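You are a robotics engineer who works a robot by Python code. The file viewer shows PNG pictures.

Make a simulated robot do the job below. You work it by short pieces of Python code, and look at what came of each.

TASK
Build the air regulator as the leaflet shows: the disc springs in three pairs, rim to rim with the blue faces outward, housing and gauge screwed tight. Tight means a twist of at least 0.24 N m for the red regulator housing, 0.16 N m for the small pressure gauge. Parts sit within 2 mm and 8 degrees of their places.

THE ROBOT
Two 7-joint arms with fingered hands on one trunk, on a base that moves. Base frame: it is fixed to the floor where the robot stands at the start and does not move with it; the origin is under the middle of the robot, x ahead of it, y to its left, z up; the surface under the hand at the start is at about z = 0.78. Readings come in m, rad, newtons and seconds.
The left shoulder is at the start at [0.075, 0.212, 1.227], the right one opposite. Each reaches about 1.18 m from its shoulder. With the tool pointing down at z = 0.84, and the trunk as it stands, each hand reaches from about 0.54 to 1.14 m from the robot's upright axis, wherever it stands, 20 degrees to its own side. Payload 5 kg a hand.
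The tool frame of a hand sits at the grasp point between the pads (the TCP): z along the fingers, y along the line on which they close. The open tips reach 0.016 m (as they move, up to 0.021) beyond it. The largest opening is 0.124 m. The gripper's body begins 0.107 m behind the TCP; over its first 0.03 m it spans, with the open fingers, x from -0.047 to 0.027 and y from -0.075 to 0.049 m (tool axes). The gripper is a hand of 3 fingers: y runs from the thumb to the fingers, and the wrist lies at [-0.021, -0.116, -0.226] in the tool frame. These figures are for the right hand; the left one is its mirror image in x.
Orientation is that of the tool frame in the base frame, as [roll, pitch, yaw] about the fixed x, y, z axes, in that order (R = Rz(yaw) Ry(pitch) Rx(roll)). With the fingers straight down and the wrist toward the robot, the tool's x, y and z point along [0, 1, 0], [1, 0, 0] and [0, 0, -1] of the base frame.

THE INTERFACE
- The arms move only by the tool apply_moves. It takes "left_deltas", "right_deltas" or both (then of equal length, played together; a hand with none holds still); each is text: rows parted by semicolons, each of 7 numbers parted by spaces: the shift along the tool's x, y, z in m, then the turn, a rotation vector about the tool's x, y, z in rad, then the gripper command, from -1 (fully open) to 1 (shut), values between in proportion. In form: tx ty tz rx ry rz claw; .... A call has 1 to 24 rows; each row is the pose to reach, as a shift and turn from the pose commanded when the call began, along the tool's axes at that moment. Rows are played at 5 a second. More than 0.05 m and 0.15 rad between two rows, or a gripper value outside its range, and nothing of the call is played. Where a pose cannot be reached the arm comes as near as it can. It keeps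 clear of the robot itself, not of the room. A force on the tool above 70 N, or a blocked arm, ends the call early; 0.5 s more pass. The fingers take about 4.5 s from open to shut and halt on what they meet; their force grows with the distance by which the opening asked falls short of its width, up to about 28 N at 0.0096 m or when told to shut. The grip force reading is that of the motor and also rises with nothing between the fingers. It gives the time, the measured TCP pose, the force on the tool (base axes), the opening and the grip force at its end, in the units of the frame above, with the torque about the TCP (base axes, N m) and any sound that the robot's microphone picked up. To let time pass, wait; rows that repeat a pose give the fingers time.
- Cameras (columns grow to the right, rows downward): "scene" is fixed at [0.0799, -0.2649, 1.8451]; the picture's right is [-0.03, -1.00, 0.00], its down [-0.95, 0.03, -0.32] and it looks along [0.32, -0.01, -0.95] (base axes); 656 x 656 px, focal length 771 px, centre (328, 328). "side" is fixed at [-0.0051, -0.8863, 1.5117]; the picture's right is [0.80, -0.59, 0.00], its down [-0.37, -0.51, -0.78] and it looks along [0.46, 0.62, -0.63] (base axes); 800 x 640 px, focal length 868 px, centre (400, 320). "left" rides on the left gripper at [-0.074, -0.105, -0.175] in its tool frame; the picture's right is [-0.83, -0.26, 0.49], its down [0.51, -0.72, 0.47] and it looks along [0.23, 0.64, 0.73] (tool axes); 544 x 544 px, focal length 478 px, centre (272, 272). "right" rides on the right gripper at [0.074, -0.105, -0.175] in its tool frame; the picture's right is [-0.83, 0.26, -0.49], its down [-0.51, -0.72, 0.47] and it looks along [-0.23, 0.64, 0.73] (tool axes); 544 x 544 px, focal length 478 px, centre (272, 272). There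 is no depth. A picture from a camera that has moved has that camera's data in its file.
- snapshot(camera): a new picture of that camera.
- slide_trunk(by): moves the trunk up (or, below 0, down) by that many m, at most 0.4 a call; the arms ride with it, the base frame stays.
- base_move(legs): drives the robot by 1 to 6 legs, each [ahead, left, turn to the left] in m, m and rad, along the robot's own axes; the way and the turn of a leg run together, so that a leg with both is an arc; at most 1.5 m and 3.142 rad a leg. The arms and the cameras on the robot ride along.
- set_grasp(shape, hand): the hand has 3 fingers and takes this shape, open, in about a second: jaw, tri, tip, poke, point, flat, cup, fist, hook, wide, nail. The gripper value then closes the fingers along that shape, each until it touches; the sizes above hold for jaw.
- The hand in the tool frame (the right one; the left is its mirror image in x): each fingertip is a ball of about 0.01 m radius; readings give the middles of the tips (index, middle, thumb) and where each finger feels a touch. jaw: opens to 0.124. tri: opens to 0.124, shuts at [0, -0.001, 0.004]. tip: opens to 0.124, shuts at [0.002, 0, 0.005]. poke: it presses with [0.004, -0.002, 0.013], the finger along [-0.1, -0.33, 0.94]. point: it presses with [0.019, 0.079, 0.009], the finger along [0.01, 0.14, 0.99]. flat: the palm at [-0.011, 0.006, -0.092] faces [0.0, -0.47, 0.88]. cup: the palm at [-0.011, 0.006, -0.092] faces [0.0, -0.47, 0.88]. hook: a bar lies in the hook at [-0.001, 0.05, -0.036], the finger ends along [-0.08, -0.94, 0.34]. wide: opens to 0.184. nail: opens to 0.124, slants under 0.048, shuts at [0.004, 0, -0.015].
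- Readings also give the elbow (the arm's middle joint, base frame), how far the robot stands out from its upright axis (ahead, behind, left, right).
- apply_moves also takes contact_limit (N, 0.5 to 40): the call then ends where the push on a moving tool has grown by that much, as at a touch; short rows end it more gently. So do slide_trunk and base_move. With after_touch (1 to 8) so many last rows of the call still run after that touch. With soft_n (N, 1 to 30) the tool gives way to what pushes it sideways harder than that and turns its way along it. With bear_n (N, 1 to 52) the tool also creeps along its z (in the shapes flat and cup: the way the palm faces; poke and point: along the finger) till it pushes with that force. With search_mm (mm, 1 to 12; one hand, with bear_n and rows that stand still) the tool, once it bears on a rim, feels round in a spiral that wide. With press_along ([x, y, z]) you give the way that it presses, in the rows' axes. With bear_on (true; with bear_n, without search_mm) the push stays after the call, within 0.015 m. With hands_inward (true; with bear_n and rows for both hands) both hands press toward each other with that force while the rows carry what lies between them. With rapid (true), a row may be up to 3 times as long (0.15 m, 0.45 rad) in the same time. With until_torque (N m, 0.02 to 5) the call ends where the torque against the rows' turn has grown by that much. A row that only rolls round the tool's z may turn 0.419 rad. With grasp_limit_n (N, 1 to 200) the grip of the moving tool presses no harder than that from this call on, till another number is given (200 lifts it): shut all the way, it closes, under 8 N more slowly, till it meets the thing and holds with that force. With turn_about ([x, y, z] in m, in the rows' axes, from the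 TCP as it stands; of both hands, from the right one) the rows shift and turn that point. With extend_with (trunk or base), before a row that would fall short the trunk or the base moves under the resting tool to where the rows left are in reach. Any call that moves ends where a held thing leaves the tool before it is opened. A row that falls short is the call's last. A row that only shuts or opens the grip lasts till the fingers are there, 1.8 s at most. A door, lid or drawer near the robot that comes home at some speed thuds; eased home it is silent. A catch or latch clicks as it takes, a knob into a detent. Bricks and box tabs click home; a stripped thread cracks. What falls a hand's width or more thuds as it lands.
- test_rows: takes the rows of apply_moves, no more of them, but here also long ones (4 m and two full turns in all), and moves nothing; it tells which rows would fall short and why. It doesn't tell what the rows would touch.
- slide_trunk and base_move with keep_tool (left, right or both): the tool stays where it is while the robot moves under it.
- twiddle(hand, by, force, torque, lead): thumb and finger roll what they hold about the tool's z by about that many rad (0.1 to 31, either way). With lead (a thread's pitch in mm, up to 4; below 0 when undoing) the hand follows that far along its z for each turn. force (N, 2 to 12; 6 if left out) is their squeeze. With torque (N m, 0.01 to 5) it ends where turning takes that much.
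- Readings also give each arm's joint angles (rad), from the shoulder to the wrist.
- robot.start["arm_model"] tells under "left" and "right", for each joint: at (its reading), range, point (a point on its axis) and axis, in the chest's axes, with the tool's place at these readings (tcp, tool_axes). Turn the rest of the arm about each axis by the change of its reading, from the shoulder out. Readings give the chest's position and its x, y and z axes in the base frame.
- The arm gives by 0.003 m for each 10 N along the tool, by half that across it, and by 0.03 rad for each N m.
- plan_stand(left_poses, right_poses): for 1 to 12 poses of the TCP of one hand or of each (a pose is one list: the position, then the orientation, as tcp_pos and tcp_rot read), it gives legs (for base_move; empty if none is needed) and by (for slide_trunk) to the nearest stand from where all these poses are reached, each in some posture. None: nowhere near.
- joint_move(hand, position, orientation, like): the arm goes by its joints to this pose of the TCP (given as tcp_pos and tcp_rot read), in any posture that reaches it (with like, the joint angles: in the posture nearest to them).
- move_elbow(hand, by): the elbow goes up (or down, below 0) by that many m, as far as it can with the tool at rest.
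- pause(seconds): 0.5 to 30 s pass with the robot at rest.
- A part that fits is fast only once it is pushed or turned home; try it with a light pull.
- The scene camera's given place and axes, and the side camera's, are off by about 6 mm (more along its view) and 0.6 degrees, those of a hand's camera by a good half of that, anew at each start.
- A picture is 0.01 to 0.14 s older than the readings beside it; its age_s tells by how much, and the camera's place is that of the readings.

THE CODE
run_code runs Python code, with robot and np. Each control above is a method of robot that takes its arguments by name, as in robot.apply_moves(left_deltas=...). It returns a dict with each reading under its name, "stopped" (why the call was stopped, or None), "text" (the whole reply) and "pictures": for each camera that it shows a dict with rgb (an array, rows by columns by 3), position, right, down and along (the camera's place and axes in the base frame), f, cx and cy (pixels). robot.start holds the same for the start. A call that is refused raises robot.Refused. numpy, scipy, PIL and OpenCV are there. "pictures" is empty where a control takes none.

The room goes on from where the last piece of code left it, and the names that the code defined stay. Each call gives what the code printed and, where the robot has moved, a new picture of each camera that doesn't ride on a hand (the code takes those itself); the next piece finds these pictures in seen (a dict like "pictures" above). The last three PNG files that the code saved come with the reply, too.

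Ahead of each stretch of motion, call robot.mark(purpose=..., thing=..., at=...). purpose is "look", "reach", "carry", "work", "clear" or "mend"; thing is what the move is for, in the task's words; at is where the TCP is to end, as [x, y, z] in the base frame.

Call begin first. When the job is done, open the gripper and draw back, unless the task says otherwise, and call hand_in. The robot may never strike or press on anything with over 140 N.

Request:
begin()

```text
The code runs in /workdir/runs/start0.
clock: 0.0
left_tcp_pos: [0.5994, 0.0368, 1.0742]
left_tcp_rot: [-3.141, 0.0, 1.572]
left_ft_force: [-0.1, -0.4, -0.6]
left_moment: [0.03, 0.0, -0.01]
left_gripper_width: 0.1239
left_gripper_force: 0.0
left_shape: jaw
left_fingertips: [[-0.0091, 0.0717, 0.0047], [0.0163, 0.0715, 0.0049], [0.0004, -0.072, 0.0021]]
left_joint angles: [1.658, 0.564, -0.942, 2.297, 0.841, -2.011, 1.278]
left_elbow: [0.4721, 0.443, 1.083]
right_tcp_pos: [0.513, -0.4642, 1.0728]
right_tcp_rot: [3.141, -0.001, 1.572]
right_ft_force: [0.2, 0.6, 0.3]
right_moment: [-0.02, 0.02, 0.0]
right_gripper_width: 0.1237
right_gripper_force: 0.1
right_shape: jaw
right_fingertips: [[0.0087, 0.0719, 0.0036], [-0.0165, 0.0712, 0.0045], [0.0003, -0.0718, 0.0017]]
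right_joint angles: [0.752, 2.272, -0.517, 2.328, 1.499, -0.445, 0.75]
right_elbow: [0.0281, -0.5888, 1.5192]
trunk travel left (down, up): [-0.421, 0.142]
robot x, y, heading: [-0.0001, -0.0008, 0.0]
stands out: [0.696, 0.263, 0.534, 0.68]
chest position: [0.0563, 0.0004, 1.2356]
chest axes: [[0.8815, 0.0, -0.4721], [0.0, 1.0, 0.0], [0.4721, 0.0, 0.8815]]
at 0 s; pictures: scene, side
```

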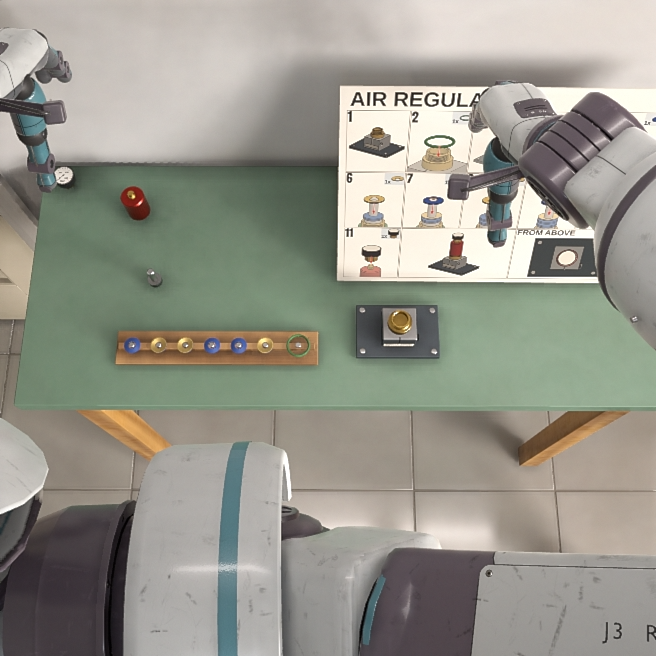

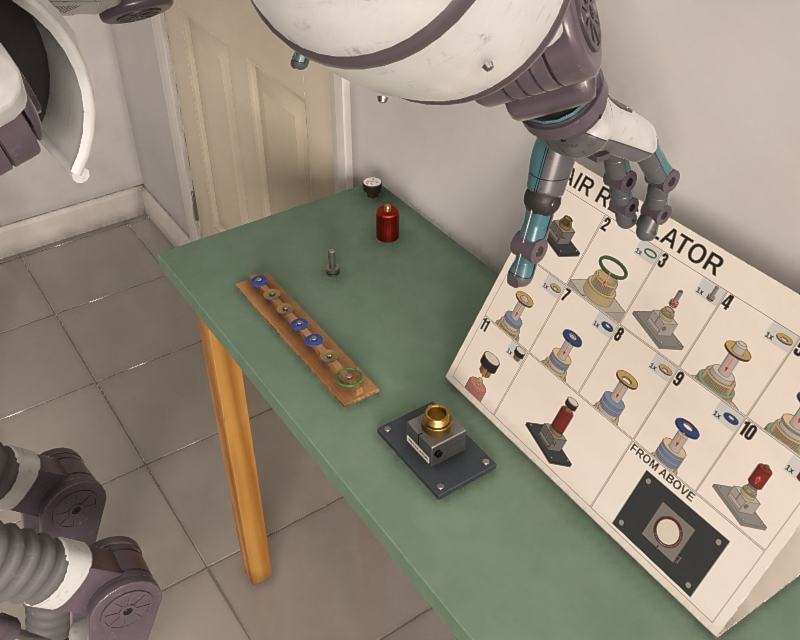

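```python
from PIL import Image
import os
print(robot.start.keys())
P={}
for c in ['scene','side','left','right']:
    r=robot.snapshot(camera=c); p=r['pictures'][c]; P[c]=p
    print(c,{k:v for k,v in p.items() if k!='rgb'})
def save(p,name,box=None,s=1):
    im=Image.fromarray(np.asarray(p['rgb'] if isinstance(p,dict) else p).astype(np.uint8))
    if box: im=im.crop(box)
    if s!=1: im=im.resize((int(im.width*s),int(im.height*s)),Image.BICUBIC)
    im.save(name)
save(P['side'],'a.png',(430,140,800,640),3)
save(P['left'],'l.png',s=2);save(P['right'],'r.png',s=2)
print(robot.start['arm_model'])
print([m for m in dir(robot) if not m.startswith('_')])
```

```text
dict_keys(['stopped', 'text', 'clock', 'left_tcp_pos', 'left_tcp_rot', 'left_ft_force', 'left_moment', 'left_gripper_width', 'left_gripper_force', 'left_shape', 'left_fingertips', 'left_joint angles', 'left_elbow', 'right_tcp_pos', 'right_tcp_rot', 'right_ft_force', 'right_moment', 'right_gripper_width', 'right_gripper_force', 'right_shape', 'right_fingertips', 'right_joint angles', 'right_elbow', 'trunk travel left (down, up)', 'robot x, y, heading', 'stands out', 'chest position', 'chest axes', 'pictures', 'arm_model'])
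scene {'position': array([ 0.0799, -0.2649,  1.8451]), 'right': array([-0.0301, -0.9995,  0.    ]), 'down': array([-0.9483,  0.0285, -0.3162]), 'along': array([ 0.316 , -0.0095, -0.9487]), 'f': 771.1, 'cx': 328.0, 'cy': 328.0, 'age_s': 0.039}
side {'position': array([-0.0051, -0.8863,  1.5117]), 'right': array([ 0.8042, -0.5943,  0.    ]), 'down': array([-0.3748, -0.5071, -0.7761]), 'along': array([ 0.4613,  0.6241, -0.6306]), 'f': 868.1, 'cx': 400.0, 'cy': 320.0, 'age_s': 0.084}
left {'position': array([ 0.4948, -0.037 ,  1.2486]), 'right': array([-0.2618, -0.8301, -0.4925]), 'down': array([-0.7227,  0.5068, -0.47  ]), 'along': array([ 0.6397,  0.2328, -0.7325]), 'f': 478.0, 'cx': 272.0, 'cy': 272.0, 'age_s': 0.023}
right {'position': array([ 0.41  , -0.3919,  1.2463]), 'right': array([ 0.2613, -0.8303,  0.4924]), 'down': array([-0.7217, -0.5068, -0.4715]), 'along': array([ 0.6411, -0.2322, -0.7315]), 'f': 478.0, 'cx': 272.0, 'cy': 272.0, 'age_s': 0.029}
{'left': {'at': [1.65824, 0.56374, -0.94318, 2.29738, 0.84177, -2.0101, 1.27741], 'range': [[-1.15192, 2.96706], [-0.40143, 2.56563], [-2.56563, 2.56563], [0.03491, 2.51327], [-2.86234, 2.86234], [-2.00713, 2.00713], [-3.00197, 3.00197]], 'point': [[0.02, 0.1279, 0.0], [0.02, 0.2117, 0.0], [0.1408, 0.2884, 0.0106], [0.4364, 0.4428, 0.0577], [0.4291, 0.3184, 0.1334], [0.3464, 0.0582, 0.2584], [0.3963, 0.0583, 0.2353]], 'axis': [[0.0, -1.0, 0.0], [-0.0874, 0.0, 0.9962], [-0.842, -0.5344, -0.0739], [0.3834, -0.4963, -0.7789], [0.2756, 0.8664, -0.4164], [-0.4021, -0.2895, -0.8686], [-0.9074, -0.0003, 0.4202]], 'slides': [False, False, False, False, False, False, False], 'tcp': [0.5549, 0.0369, 0.1142], 'tool_axes': [[-0.0003, 1.0, -0.0001], [0.8817, 0.0003, 0.4719], [0.4719, 0.0001, -0.8817]]}, 'right': {'at': [0.75189, 2.2719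, -0.51644, 2.32897, 1.49871, -0.44576, 0.75084], 'range': [[-1.15192, 2.96706], [-0.40143, 2.56563], [-2.56563, 2.56563], [0.03491, 2.51327], [-2.86234, 2.86234], [-2.00713, 2.00713], [-3.00197, 3.00197]], 'point': [[0.02, -0.128, 0.0], [0.02, -0.2117, 0.0], [-0.0433, -0.3214, 0.0676], [-0.1587, -0.5887, 0.2368], [-0.0138, -0.5749, 0.2439], [0.2719, -0.4866, 0.216], [0.3218, -0.4866, 0.1929]], 'axis': [[0.0, -1.0, 0.0], [-0.7304, 0.0, -0.683], [-0.4406, -0.7641, 0.4712], [-0.0931, 0.561, 0.8226], [0.9513, 0.2941, -0.0929], [0.2865, -0.7314, 0.6188], [0.9075, 0.0001, -0.4201]], 'slides': [False, False, False, False, False, False, False], 'tcp': [0.4804, -0.4652, 0.0718], 'tool_axes': [[0.0001, 1.0, 0.0004], [0.8816, -0.0003, 0.472], [0.472, 0.0003, -0.8816]]}}
['Refused', 'start']
at 0 s; pictures: a.png, l.png, r.png
```

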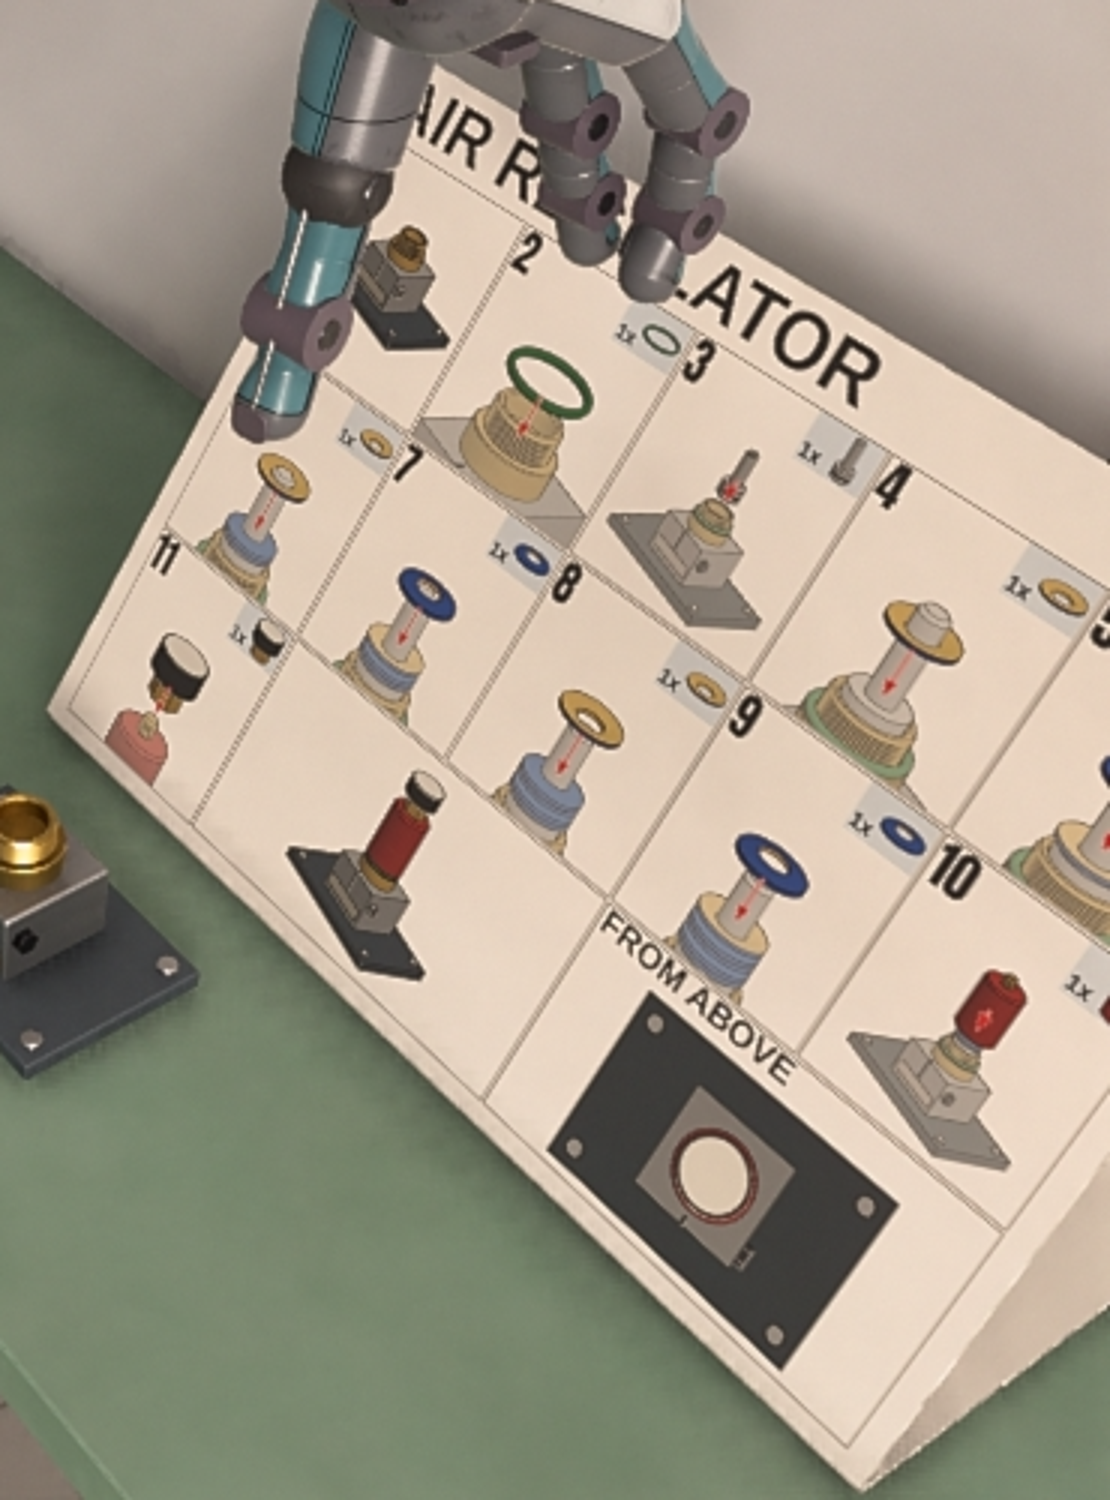

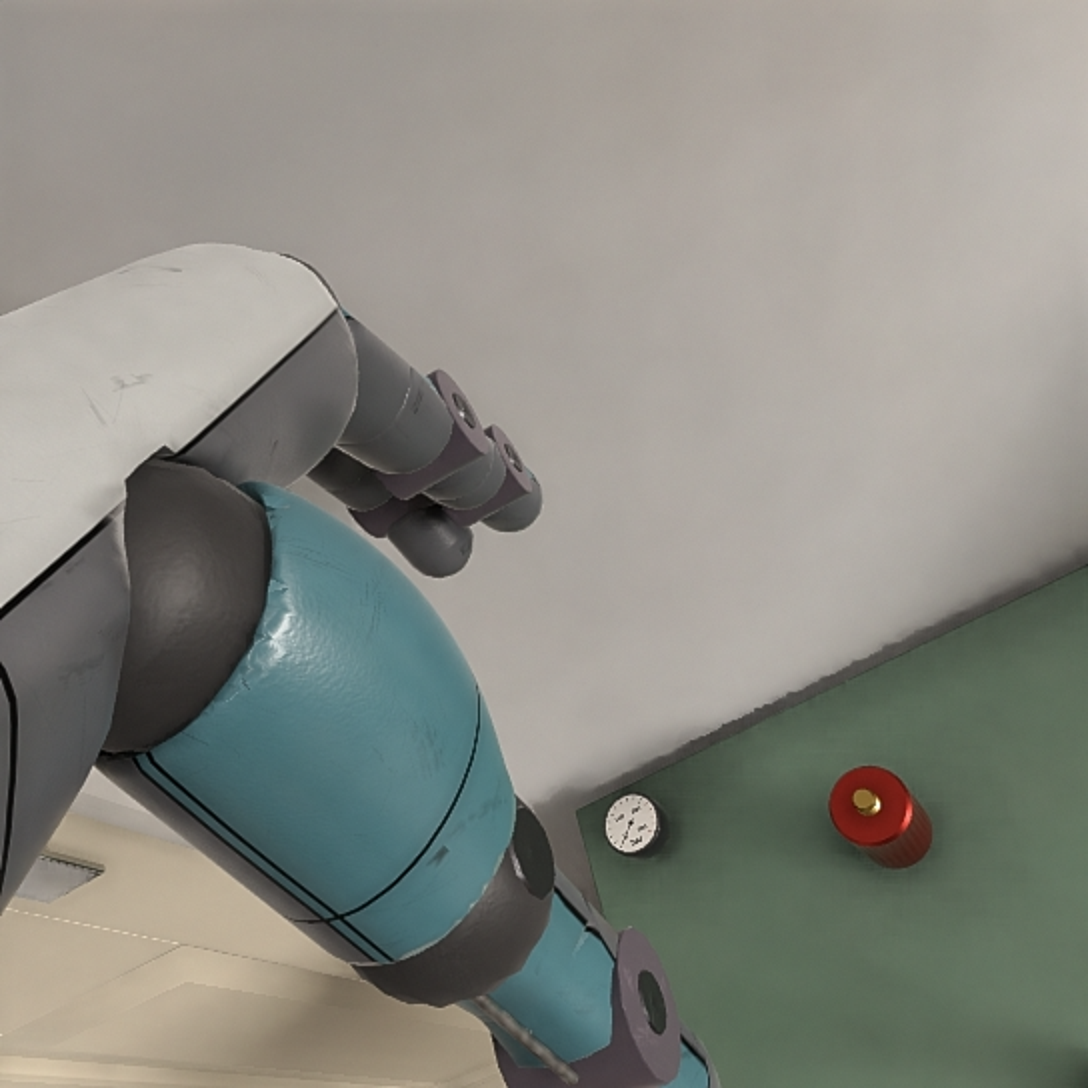

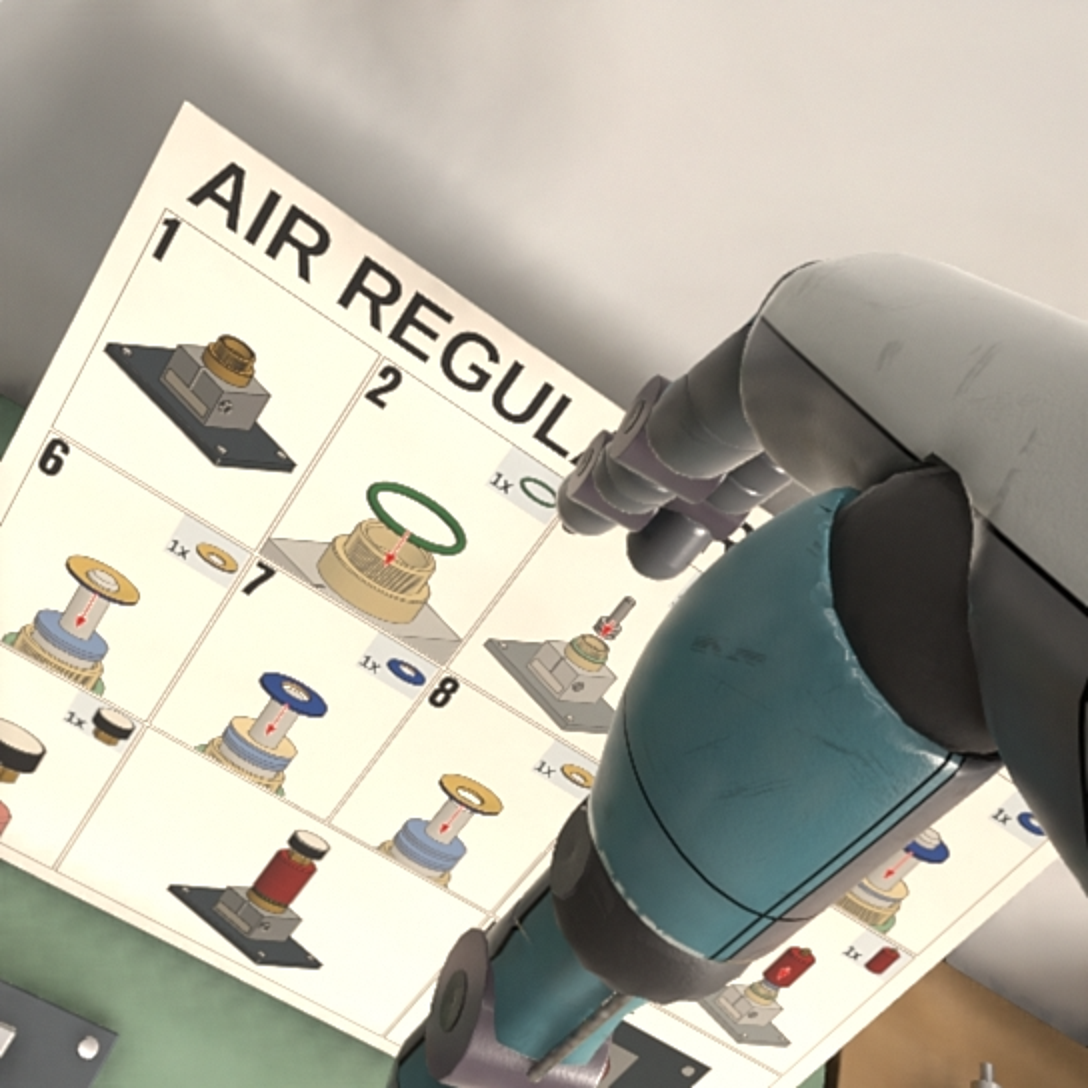

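```python
def snap(c,n=1):
    acc=None
    for i in range(n):
        p=robot.snapshot(camera=c)['pictures'][c]
        a=np.asarray(p['rgb']).astype(float)
        acc=a if acc is None else acc+a
    p=dict(p); p['rgb']=acc/n
    return p
P['scene']=snap('scene',6);P['side']=snap('side',6)
save(P['scene'],'a.png',(100,290,460,380),4.5)
save(P['side'],'b.png',(220,250,400,420),7)
save(P['side'],'c.png',(370,380,510,510),8)
```

```text
at 0 s; pictures: a.png, b.png, c.png
```

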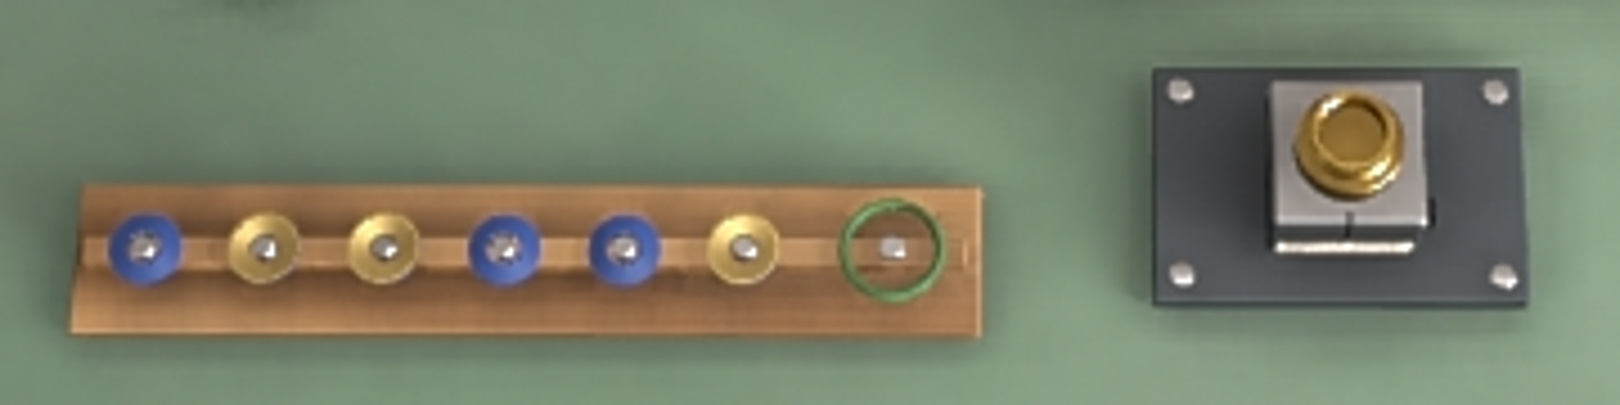

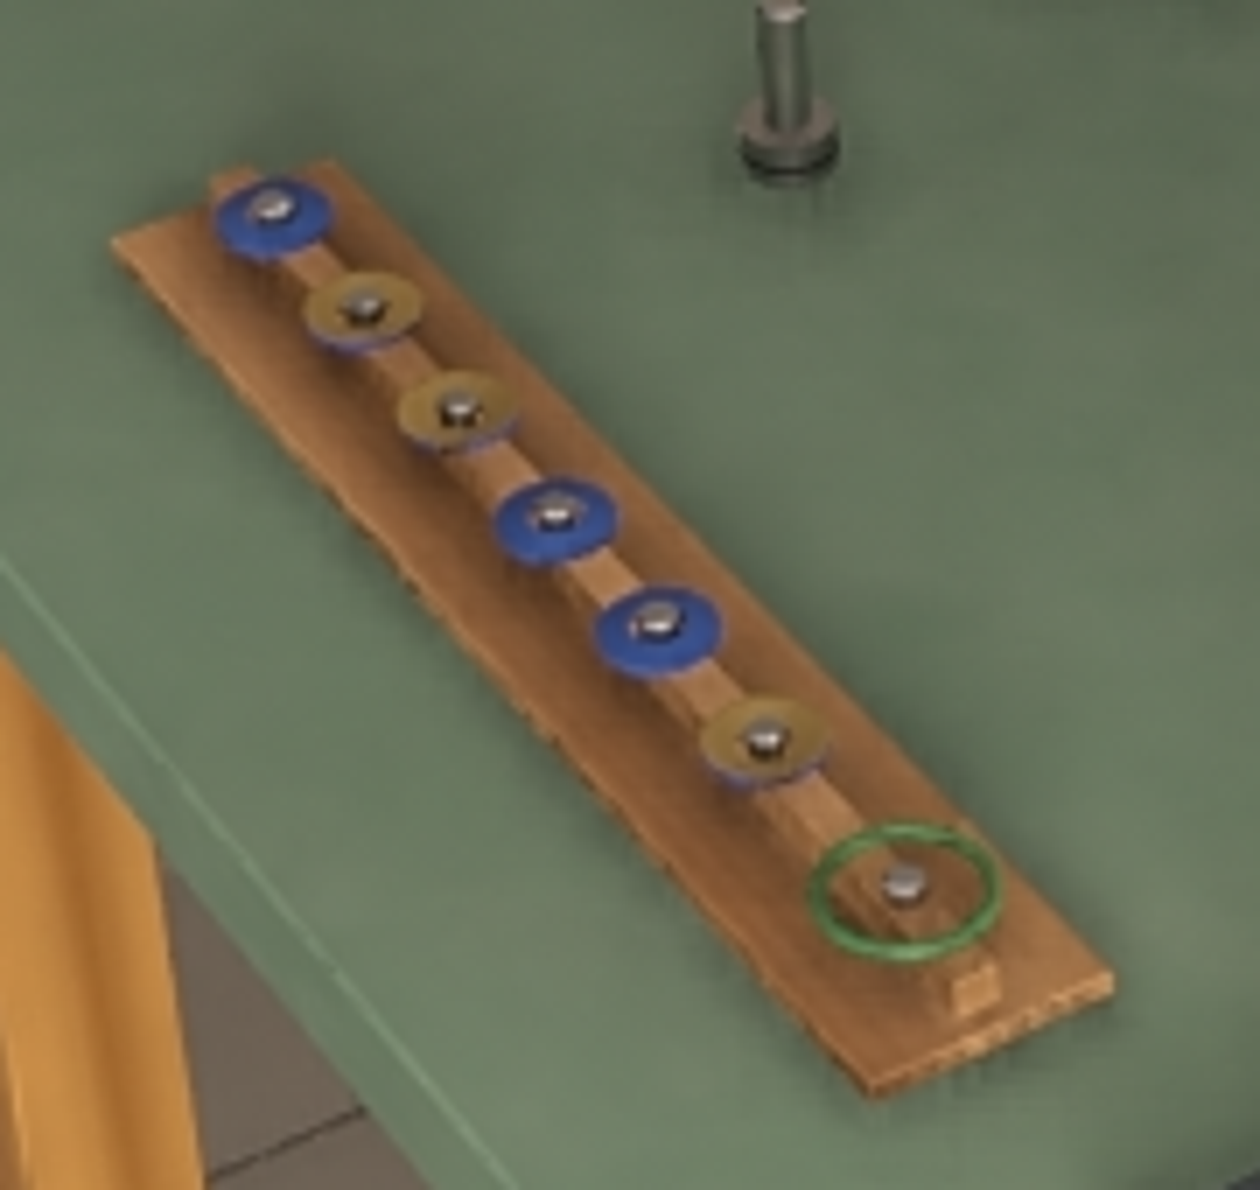

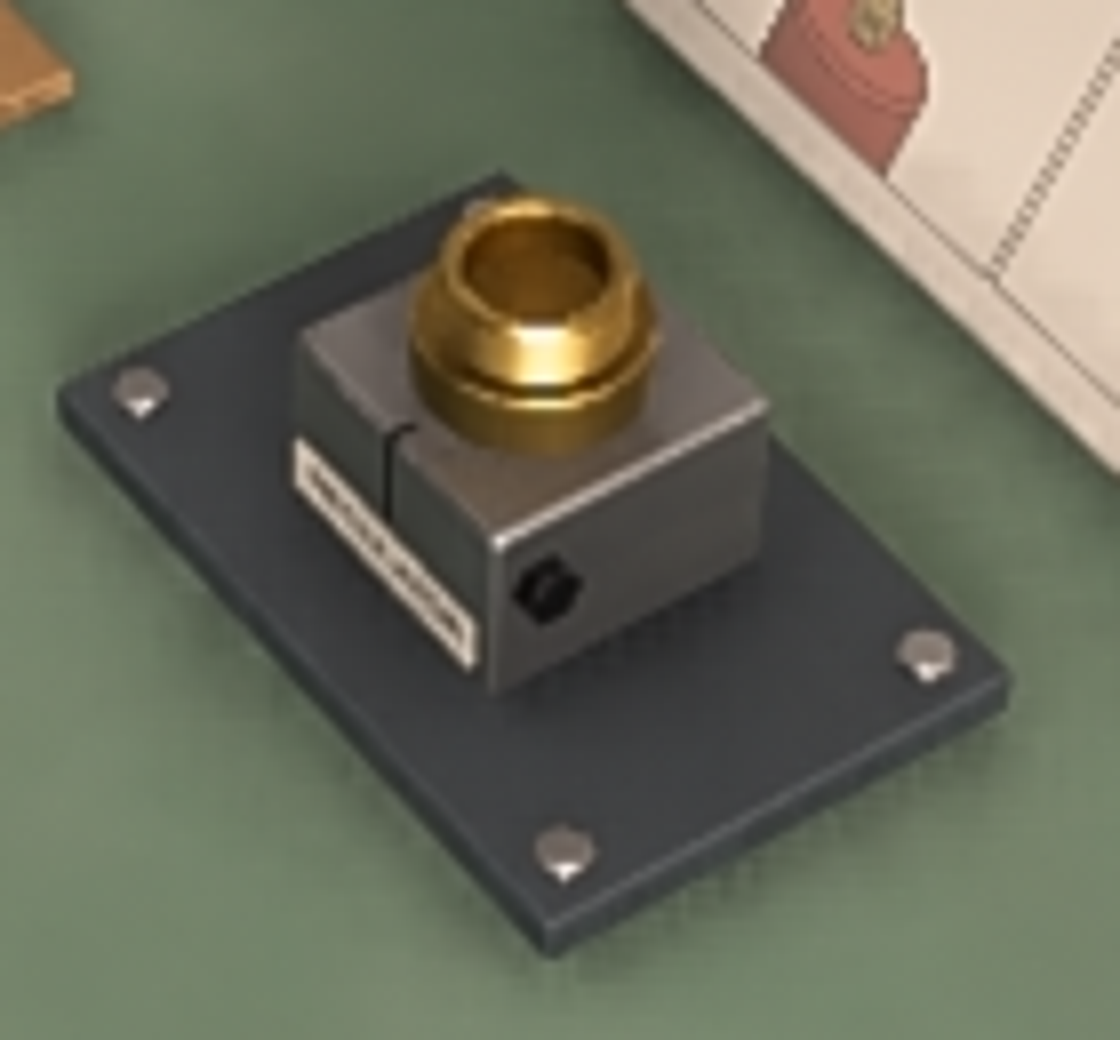

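```python
save(P['scene'],'a.png',(40,150,190,300),8)
save(P['side'],'b.png',(310,165,420,290),9)
P['right']=snap('right',5)
save(P['right'],'c.png',(100,220,340,420),6)
```

```text
at 0 s; pictures: a.png, b.png, c.png
```

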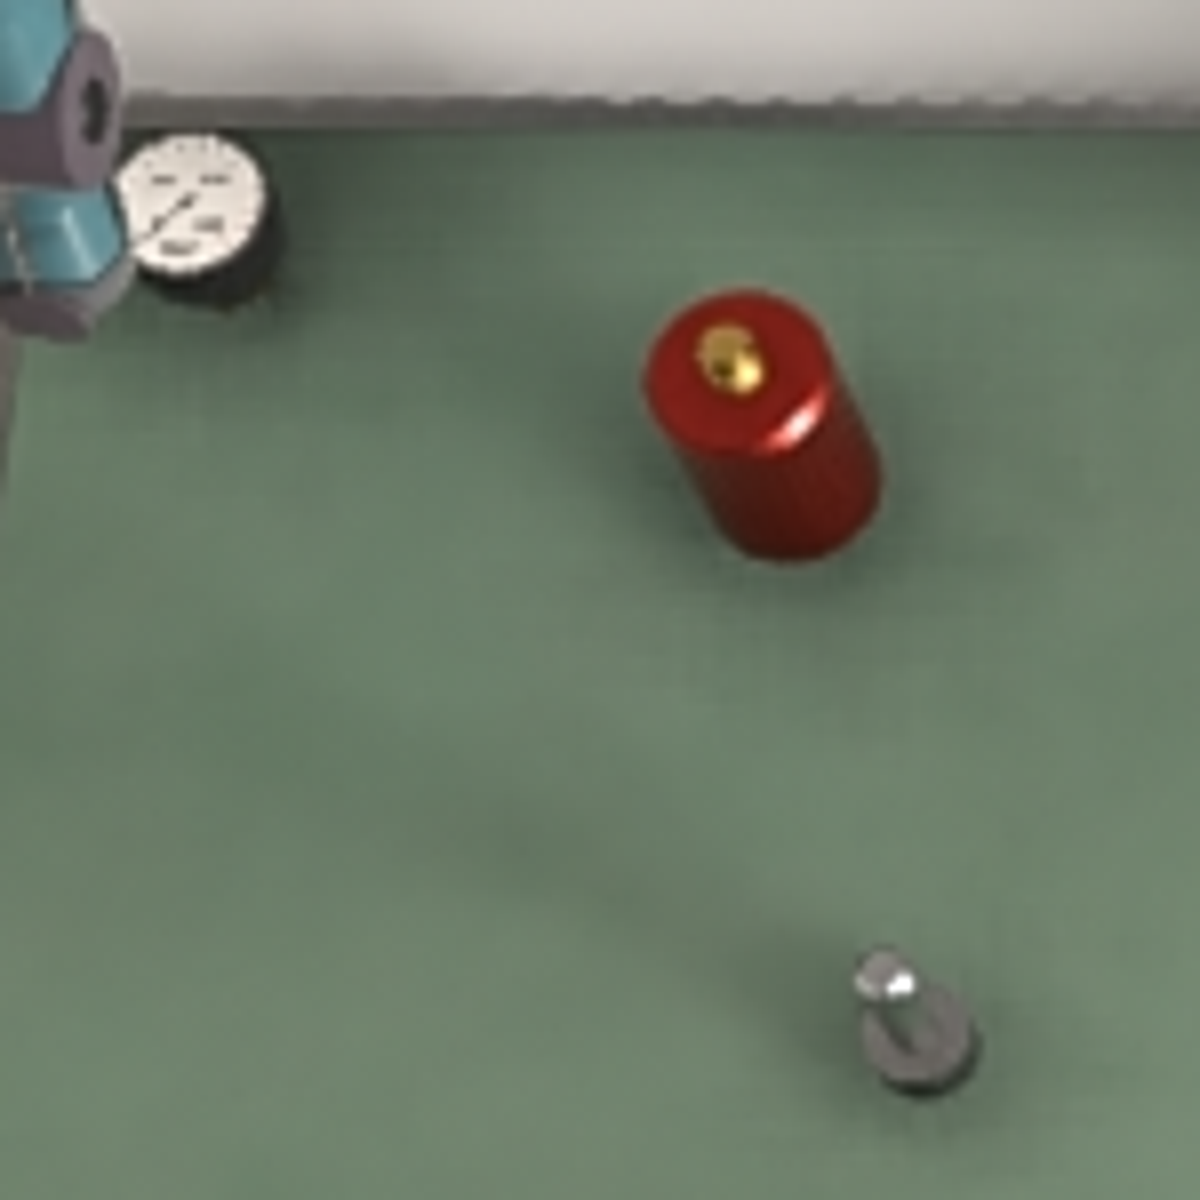

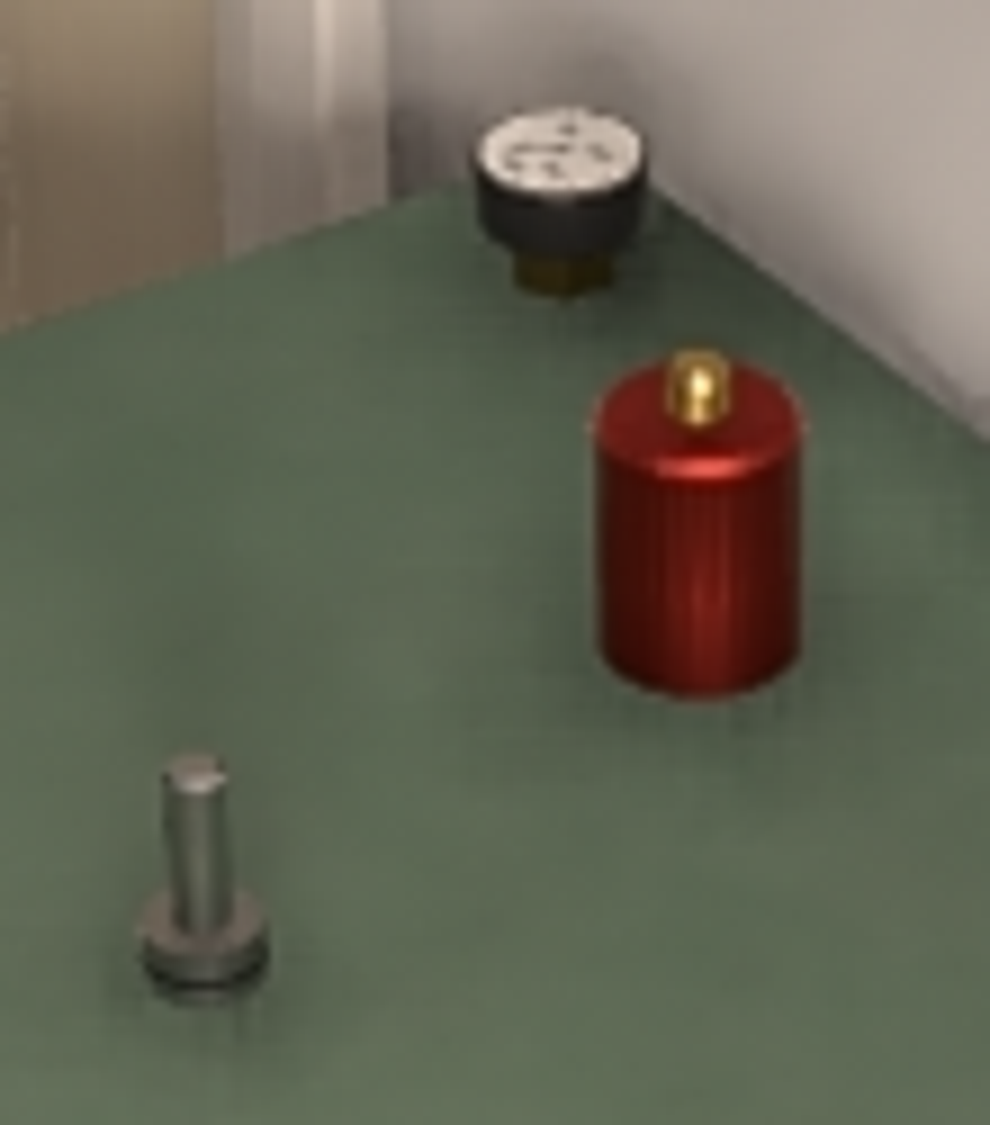

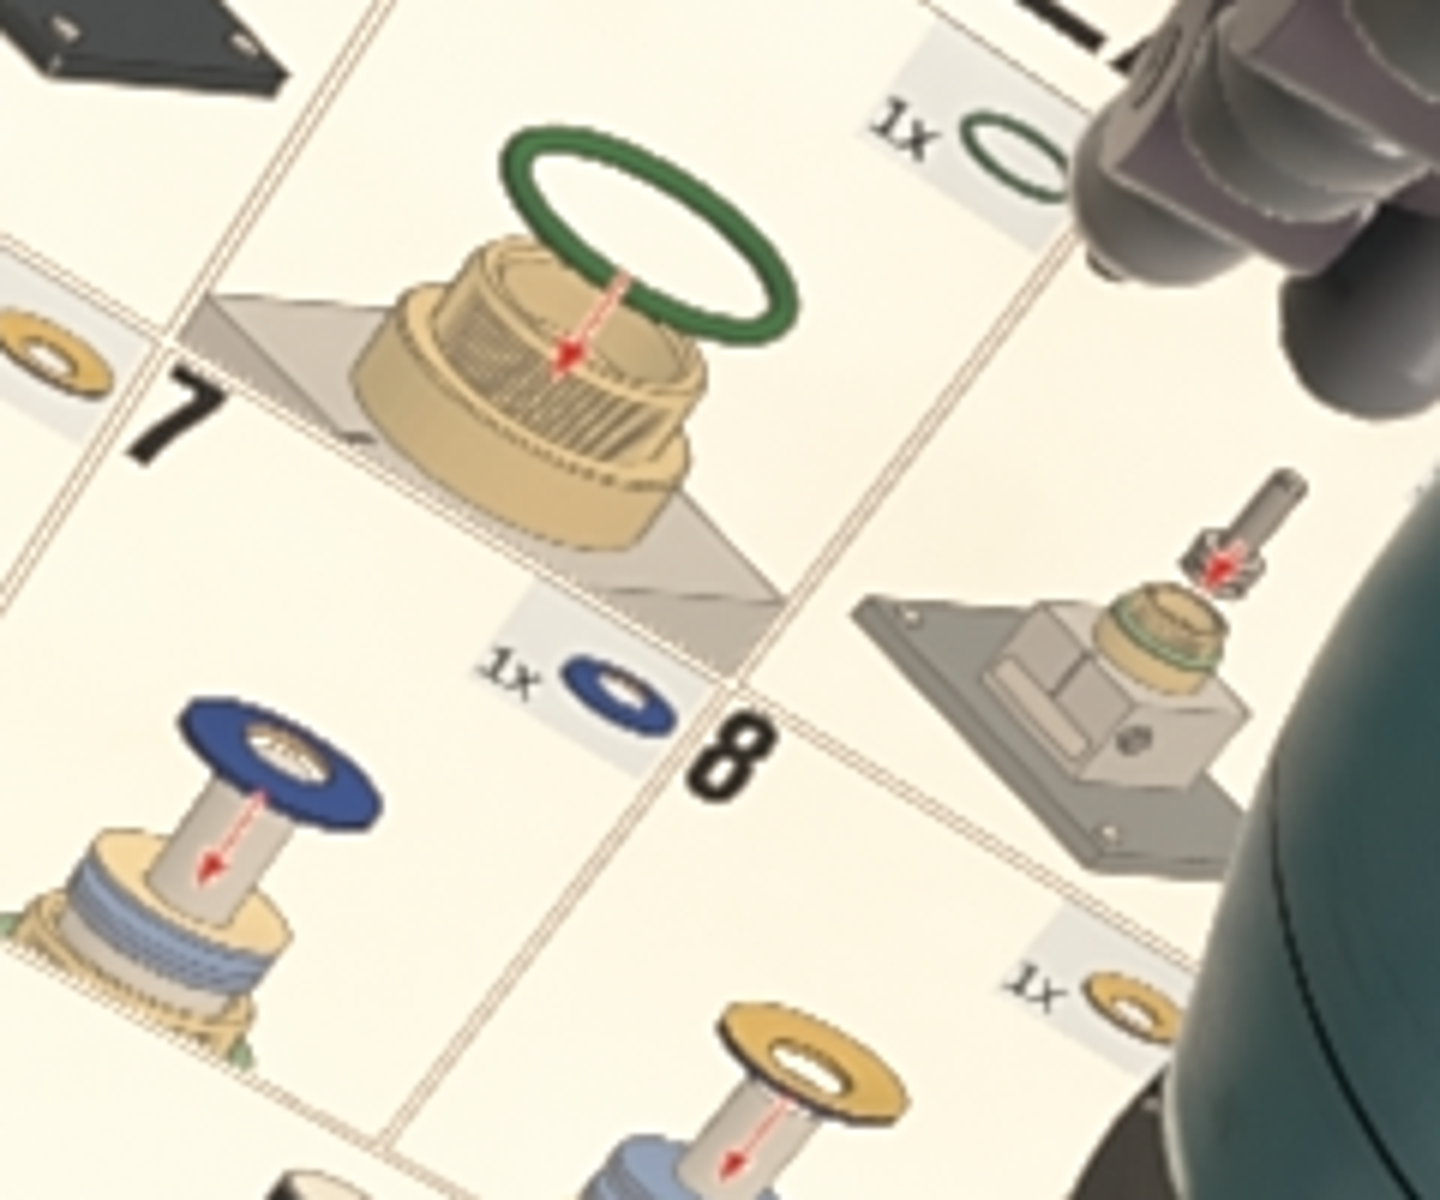

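```python
from scipy.spatial.transform import Rotation as Rot
from scipy.optimize import least_squares
np.set_printoptions(precision=4,suppress=True,linewidth=160)
def ray(p,uv):
    d=np.array(p['along'])+np.array(p['right'])*(uv[0]-p['cx'])/p['f']+np.array(p['down'])*(uv[1]-p['cy'])/p['f']
    return np.array(p['position']),d/np.linalg.norm(d)
def proj(p,X):
    d=np.asarray(X)-p['position']; z=d@p['along']
    return np.stack([p['cx']+p['f']*(d@p['right'])/z,p['cy']+p['f']*(d@p['down'])/z],-1)
def onz(p,uv,z):
    o,d=ray(p,uv); return o+d*(z-o[2])/d[2]
def tri(*obs):
    A=np.zeros((3,3));b=np.zeros(3)
    for p,uv in obs:
        o,d=ray(p,uv);M=np.eye(3)-np.outer(d,d);A+=M;b+=M@o
    X=np.linalg.solve(A,b)
    return X,[np.round(proj(p,X)-uv,1) for p,uv in obs]
def cz(x0,y0,s): return lambda x,y:np.array([x0+x/s,y0+y/s])
s1=cz(100,290,4.5);d1=cz(220,250,7);d2=cz(370,380,8);s2=cz(40,150,8);d3=cz(310,165,9);l1=cz(0,0,2)
O={'p0':(s1(143,247),d1(273,205)),'p1':(s1(263,247),d1(364,303)),'p2':(s1(383,246),d1(459,405)),'p3':(s1(504,247),d1(556,510)),'p4':(s1(624,247),d1(659,620)),'p5':(s1(744,247),d1(764,736)),'p6':(s1(892,246),d1(904,881)),
'neck':(s1(1350,131),d2(537,267)),'scFL':(s1(1181,274),d2(141,387)),'scFR':(s1(1504,275),d2(565,848)),'scBR':(s1(1495,91),d2(927,650)),
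'blkFR':(s1(1425,224),d2(498,541)),'blkBR':(s1(1421,82),d2(768,404)),'blkFL':(s1(1274,223),d2(299,337)),
'trayFR':(s1(980,336),d1(872,1082)),'trayBR':(s1(981,187),d1(1112,976)),'trayFL':(s1(70,333),d1(111,240)),
'stemtop':(s2(882,972),d3(195,772)),'housetip':(s2(726,350),d3(698,365)),'housetop':(s2(738,372),d3(698,418)),'gauge':(s2(191,203),d3(562,152))}
for k,(a,b) in O.items(): print(k,*tri((P['scene'],a),(P['side'],b)))
print(tri((P['scene'],O['gauge'][0]),(P['side'],O['gauge'][1]),(P['left'],l1(632,823))))
print(tri((P['scene'],O['housetip'][0]),(P['side'],O['housetip'][1]),(P['left'],l1(863,798))))
print(tri((P['scene'],O['scBR'][0]),(P['side'],O['scBR'][1]),(P['right'],l1(87,1047))))
```

```text
p0 [0.4108 0.0031 0.8018] [array([ 0. , -0.1]), array([-0.1,  0.1])]
p1 [ 0.4097 -0.0345  0.8012] [array([ 0., -0.]), array([0. , 0.1])]
p2 [ 0.4088 -0.0721  0.8005] [array([-0. ,  0.2]), array([ 0.2, -0. ])]
p3 [ 0.4071 -0.1102  0.8009] [array([-0.1,  0.2]), array([ 0.3, -0.1])]
p4 [ 0.406  -0.1479  0.8006] [array([-0.1,  0.3]), array([ 0.4, -0.1])]
p5 [ 0.4046 -0.1856  0.8003] [array([-0.1,  0.6]), array([ 0.6, -0.2])]
p6 [ 0.4032 -0.2322  0.8009] [array([-0.2,  0.6]), array([ 0.7, -0.3])]
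neck [ 0.424  -0.3744  0.8399] [array([-0.1,  0.5]), array([ 0.6, -0.2])]
scFL [ 0.3942 -0.3233  0.7922] [array([-0.1,  0.4]), array([ 0.5, -0.2])]
scFR [ 0.3904 -0.4254  0.7924] [array([-0.2,  0.7]), array([ 0.8, -0.4])]
scBR [ 0.4525 -0.4271  0.7917] [array([-0.2,  0.7]), array([ 0.8, -0.4])]
blkFR [ 0.3993 -0.3978  0.822 ] [array([-0.1,  0.3]), array([ 0.4, -0.2])]
blkBR [ 0.4455 -0.3995  0.8213] [array([-0.2,  0.8]), array([ 1. , -0.4])]
blkFL [ 0.4012 -0.3512  0.8211] [array([-0.1,  0.4]), array([ 0.5, -0.2])]
trayFR [ 0.3772 -0.2593  0.7889] [array([-0. ,  0.1]), array([0.1, 0. ])]
trayBR [ 0.4265 -0.2607  0.787 ] [array([-0.2,  0.6]), array([ 0.7, -0.3])]
trayFL [0.3869 0.028  0.7889] [array([0., 0.]), array([0.1, 0. ])]
stemtop [ 0.5141 -0.0229  0.8214] [array([ 0. , -0.1]), array([-0. ,  0.1])]
housetip [0.6319 0.0071 0.8369] [array([ 0.1, -0.3]), array([-0.2,  0.2])]
housetop [0.6326 0.0076 0.8265] [array([ 0. , -0.1]), array([-0. ,  0.1])]
gauge [0.6821 0.1181 0.8078] [array([ 0.1, -0.3]), array([-0.2,  0.1])]
(array([0.6831, 0.1137, 0.8103]), [array([ 2.5, -1.7]), array([ 1.9, -0.3]), array([-2.4,  7.3])])
(array([0.6332, 0.0035, 0.8396]), [array([ 2.2, -2.1]), array([ 1.9, -0.6]), array([-1.2,  8.6])])
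(array([ 0.4565, -0.4277,  0.7886]), [array([-0.2, -1.2]), array([3.8, 0.2]), array([-6.7,  5.4])])
at 0 s; pictures: none, as the robot has not moved
```

```python
print('table back edge',onz(P['scene'],s2(600,128),0.782),onz(P['scene'],s2(1190,130),0.782),onz(P['side'],d3(989,445),0.782))
save(P['side'],'a.png',(100,0,420,280),4)
save(P['scene'],'b.png',(0,100,140,420),4)
rot=[np.pi,0,np.pi/2]
poses=[[0.403,-0.232,0.80]+rot,[0.41,0.003,0.80]+rot,[0.41,0.003,0.90]+rot,[0.424,-0.374,0.83]+rot,[0.424,-0.374,0.97]+rot,[0.514,-0.023,0.81]+rot,[0.632,0.007,0.81]+rot,[0.682,0.118,0.80]+rot]
print(robot.plan_stand(right_poses=poses))
print(robot.plan_stand(left_poses=poses))
print('leaflet',tri((P['scene'],(337,280)),(P['side'],(446,376))))
```

```text
table back edge [0.7107 0.0491 0.782 ] [ 0.7068 -0.0661  0.782 ] [0.7097 0.0283 0.782 ]
{'stopped': None, 'text': 'legs: []\nby: 0.1', 'legs': [], 'by': 0.1, 'pictures': {}}
{'stopped': None, 'text': 'legs: []\nby: 0.1', 'legs': [], 'by': 0.1, 'pictures': {}}
leaflet (array([ 0.5058, -0.2908,  0.7878]), [array([-0.1,  0.4]), array([ 0.5, -0.2])])
at 0 s; pictures: scene, side, a.png, b.png
```

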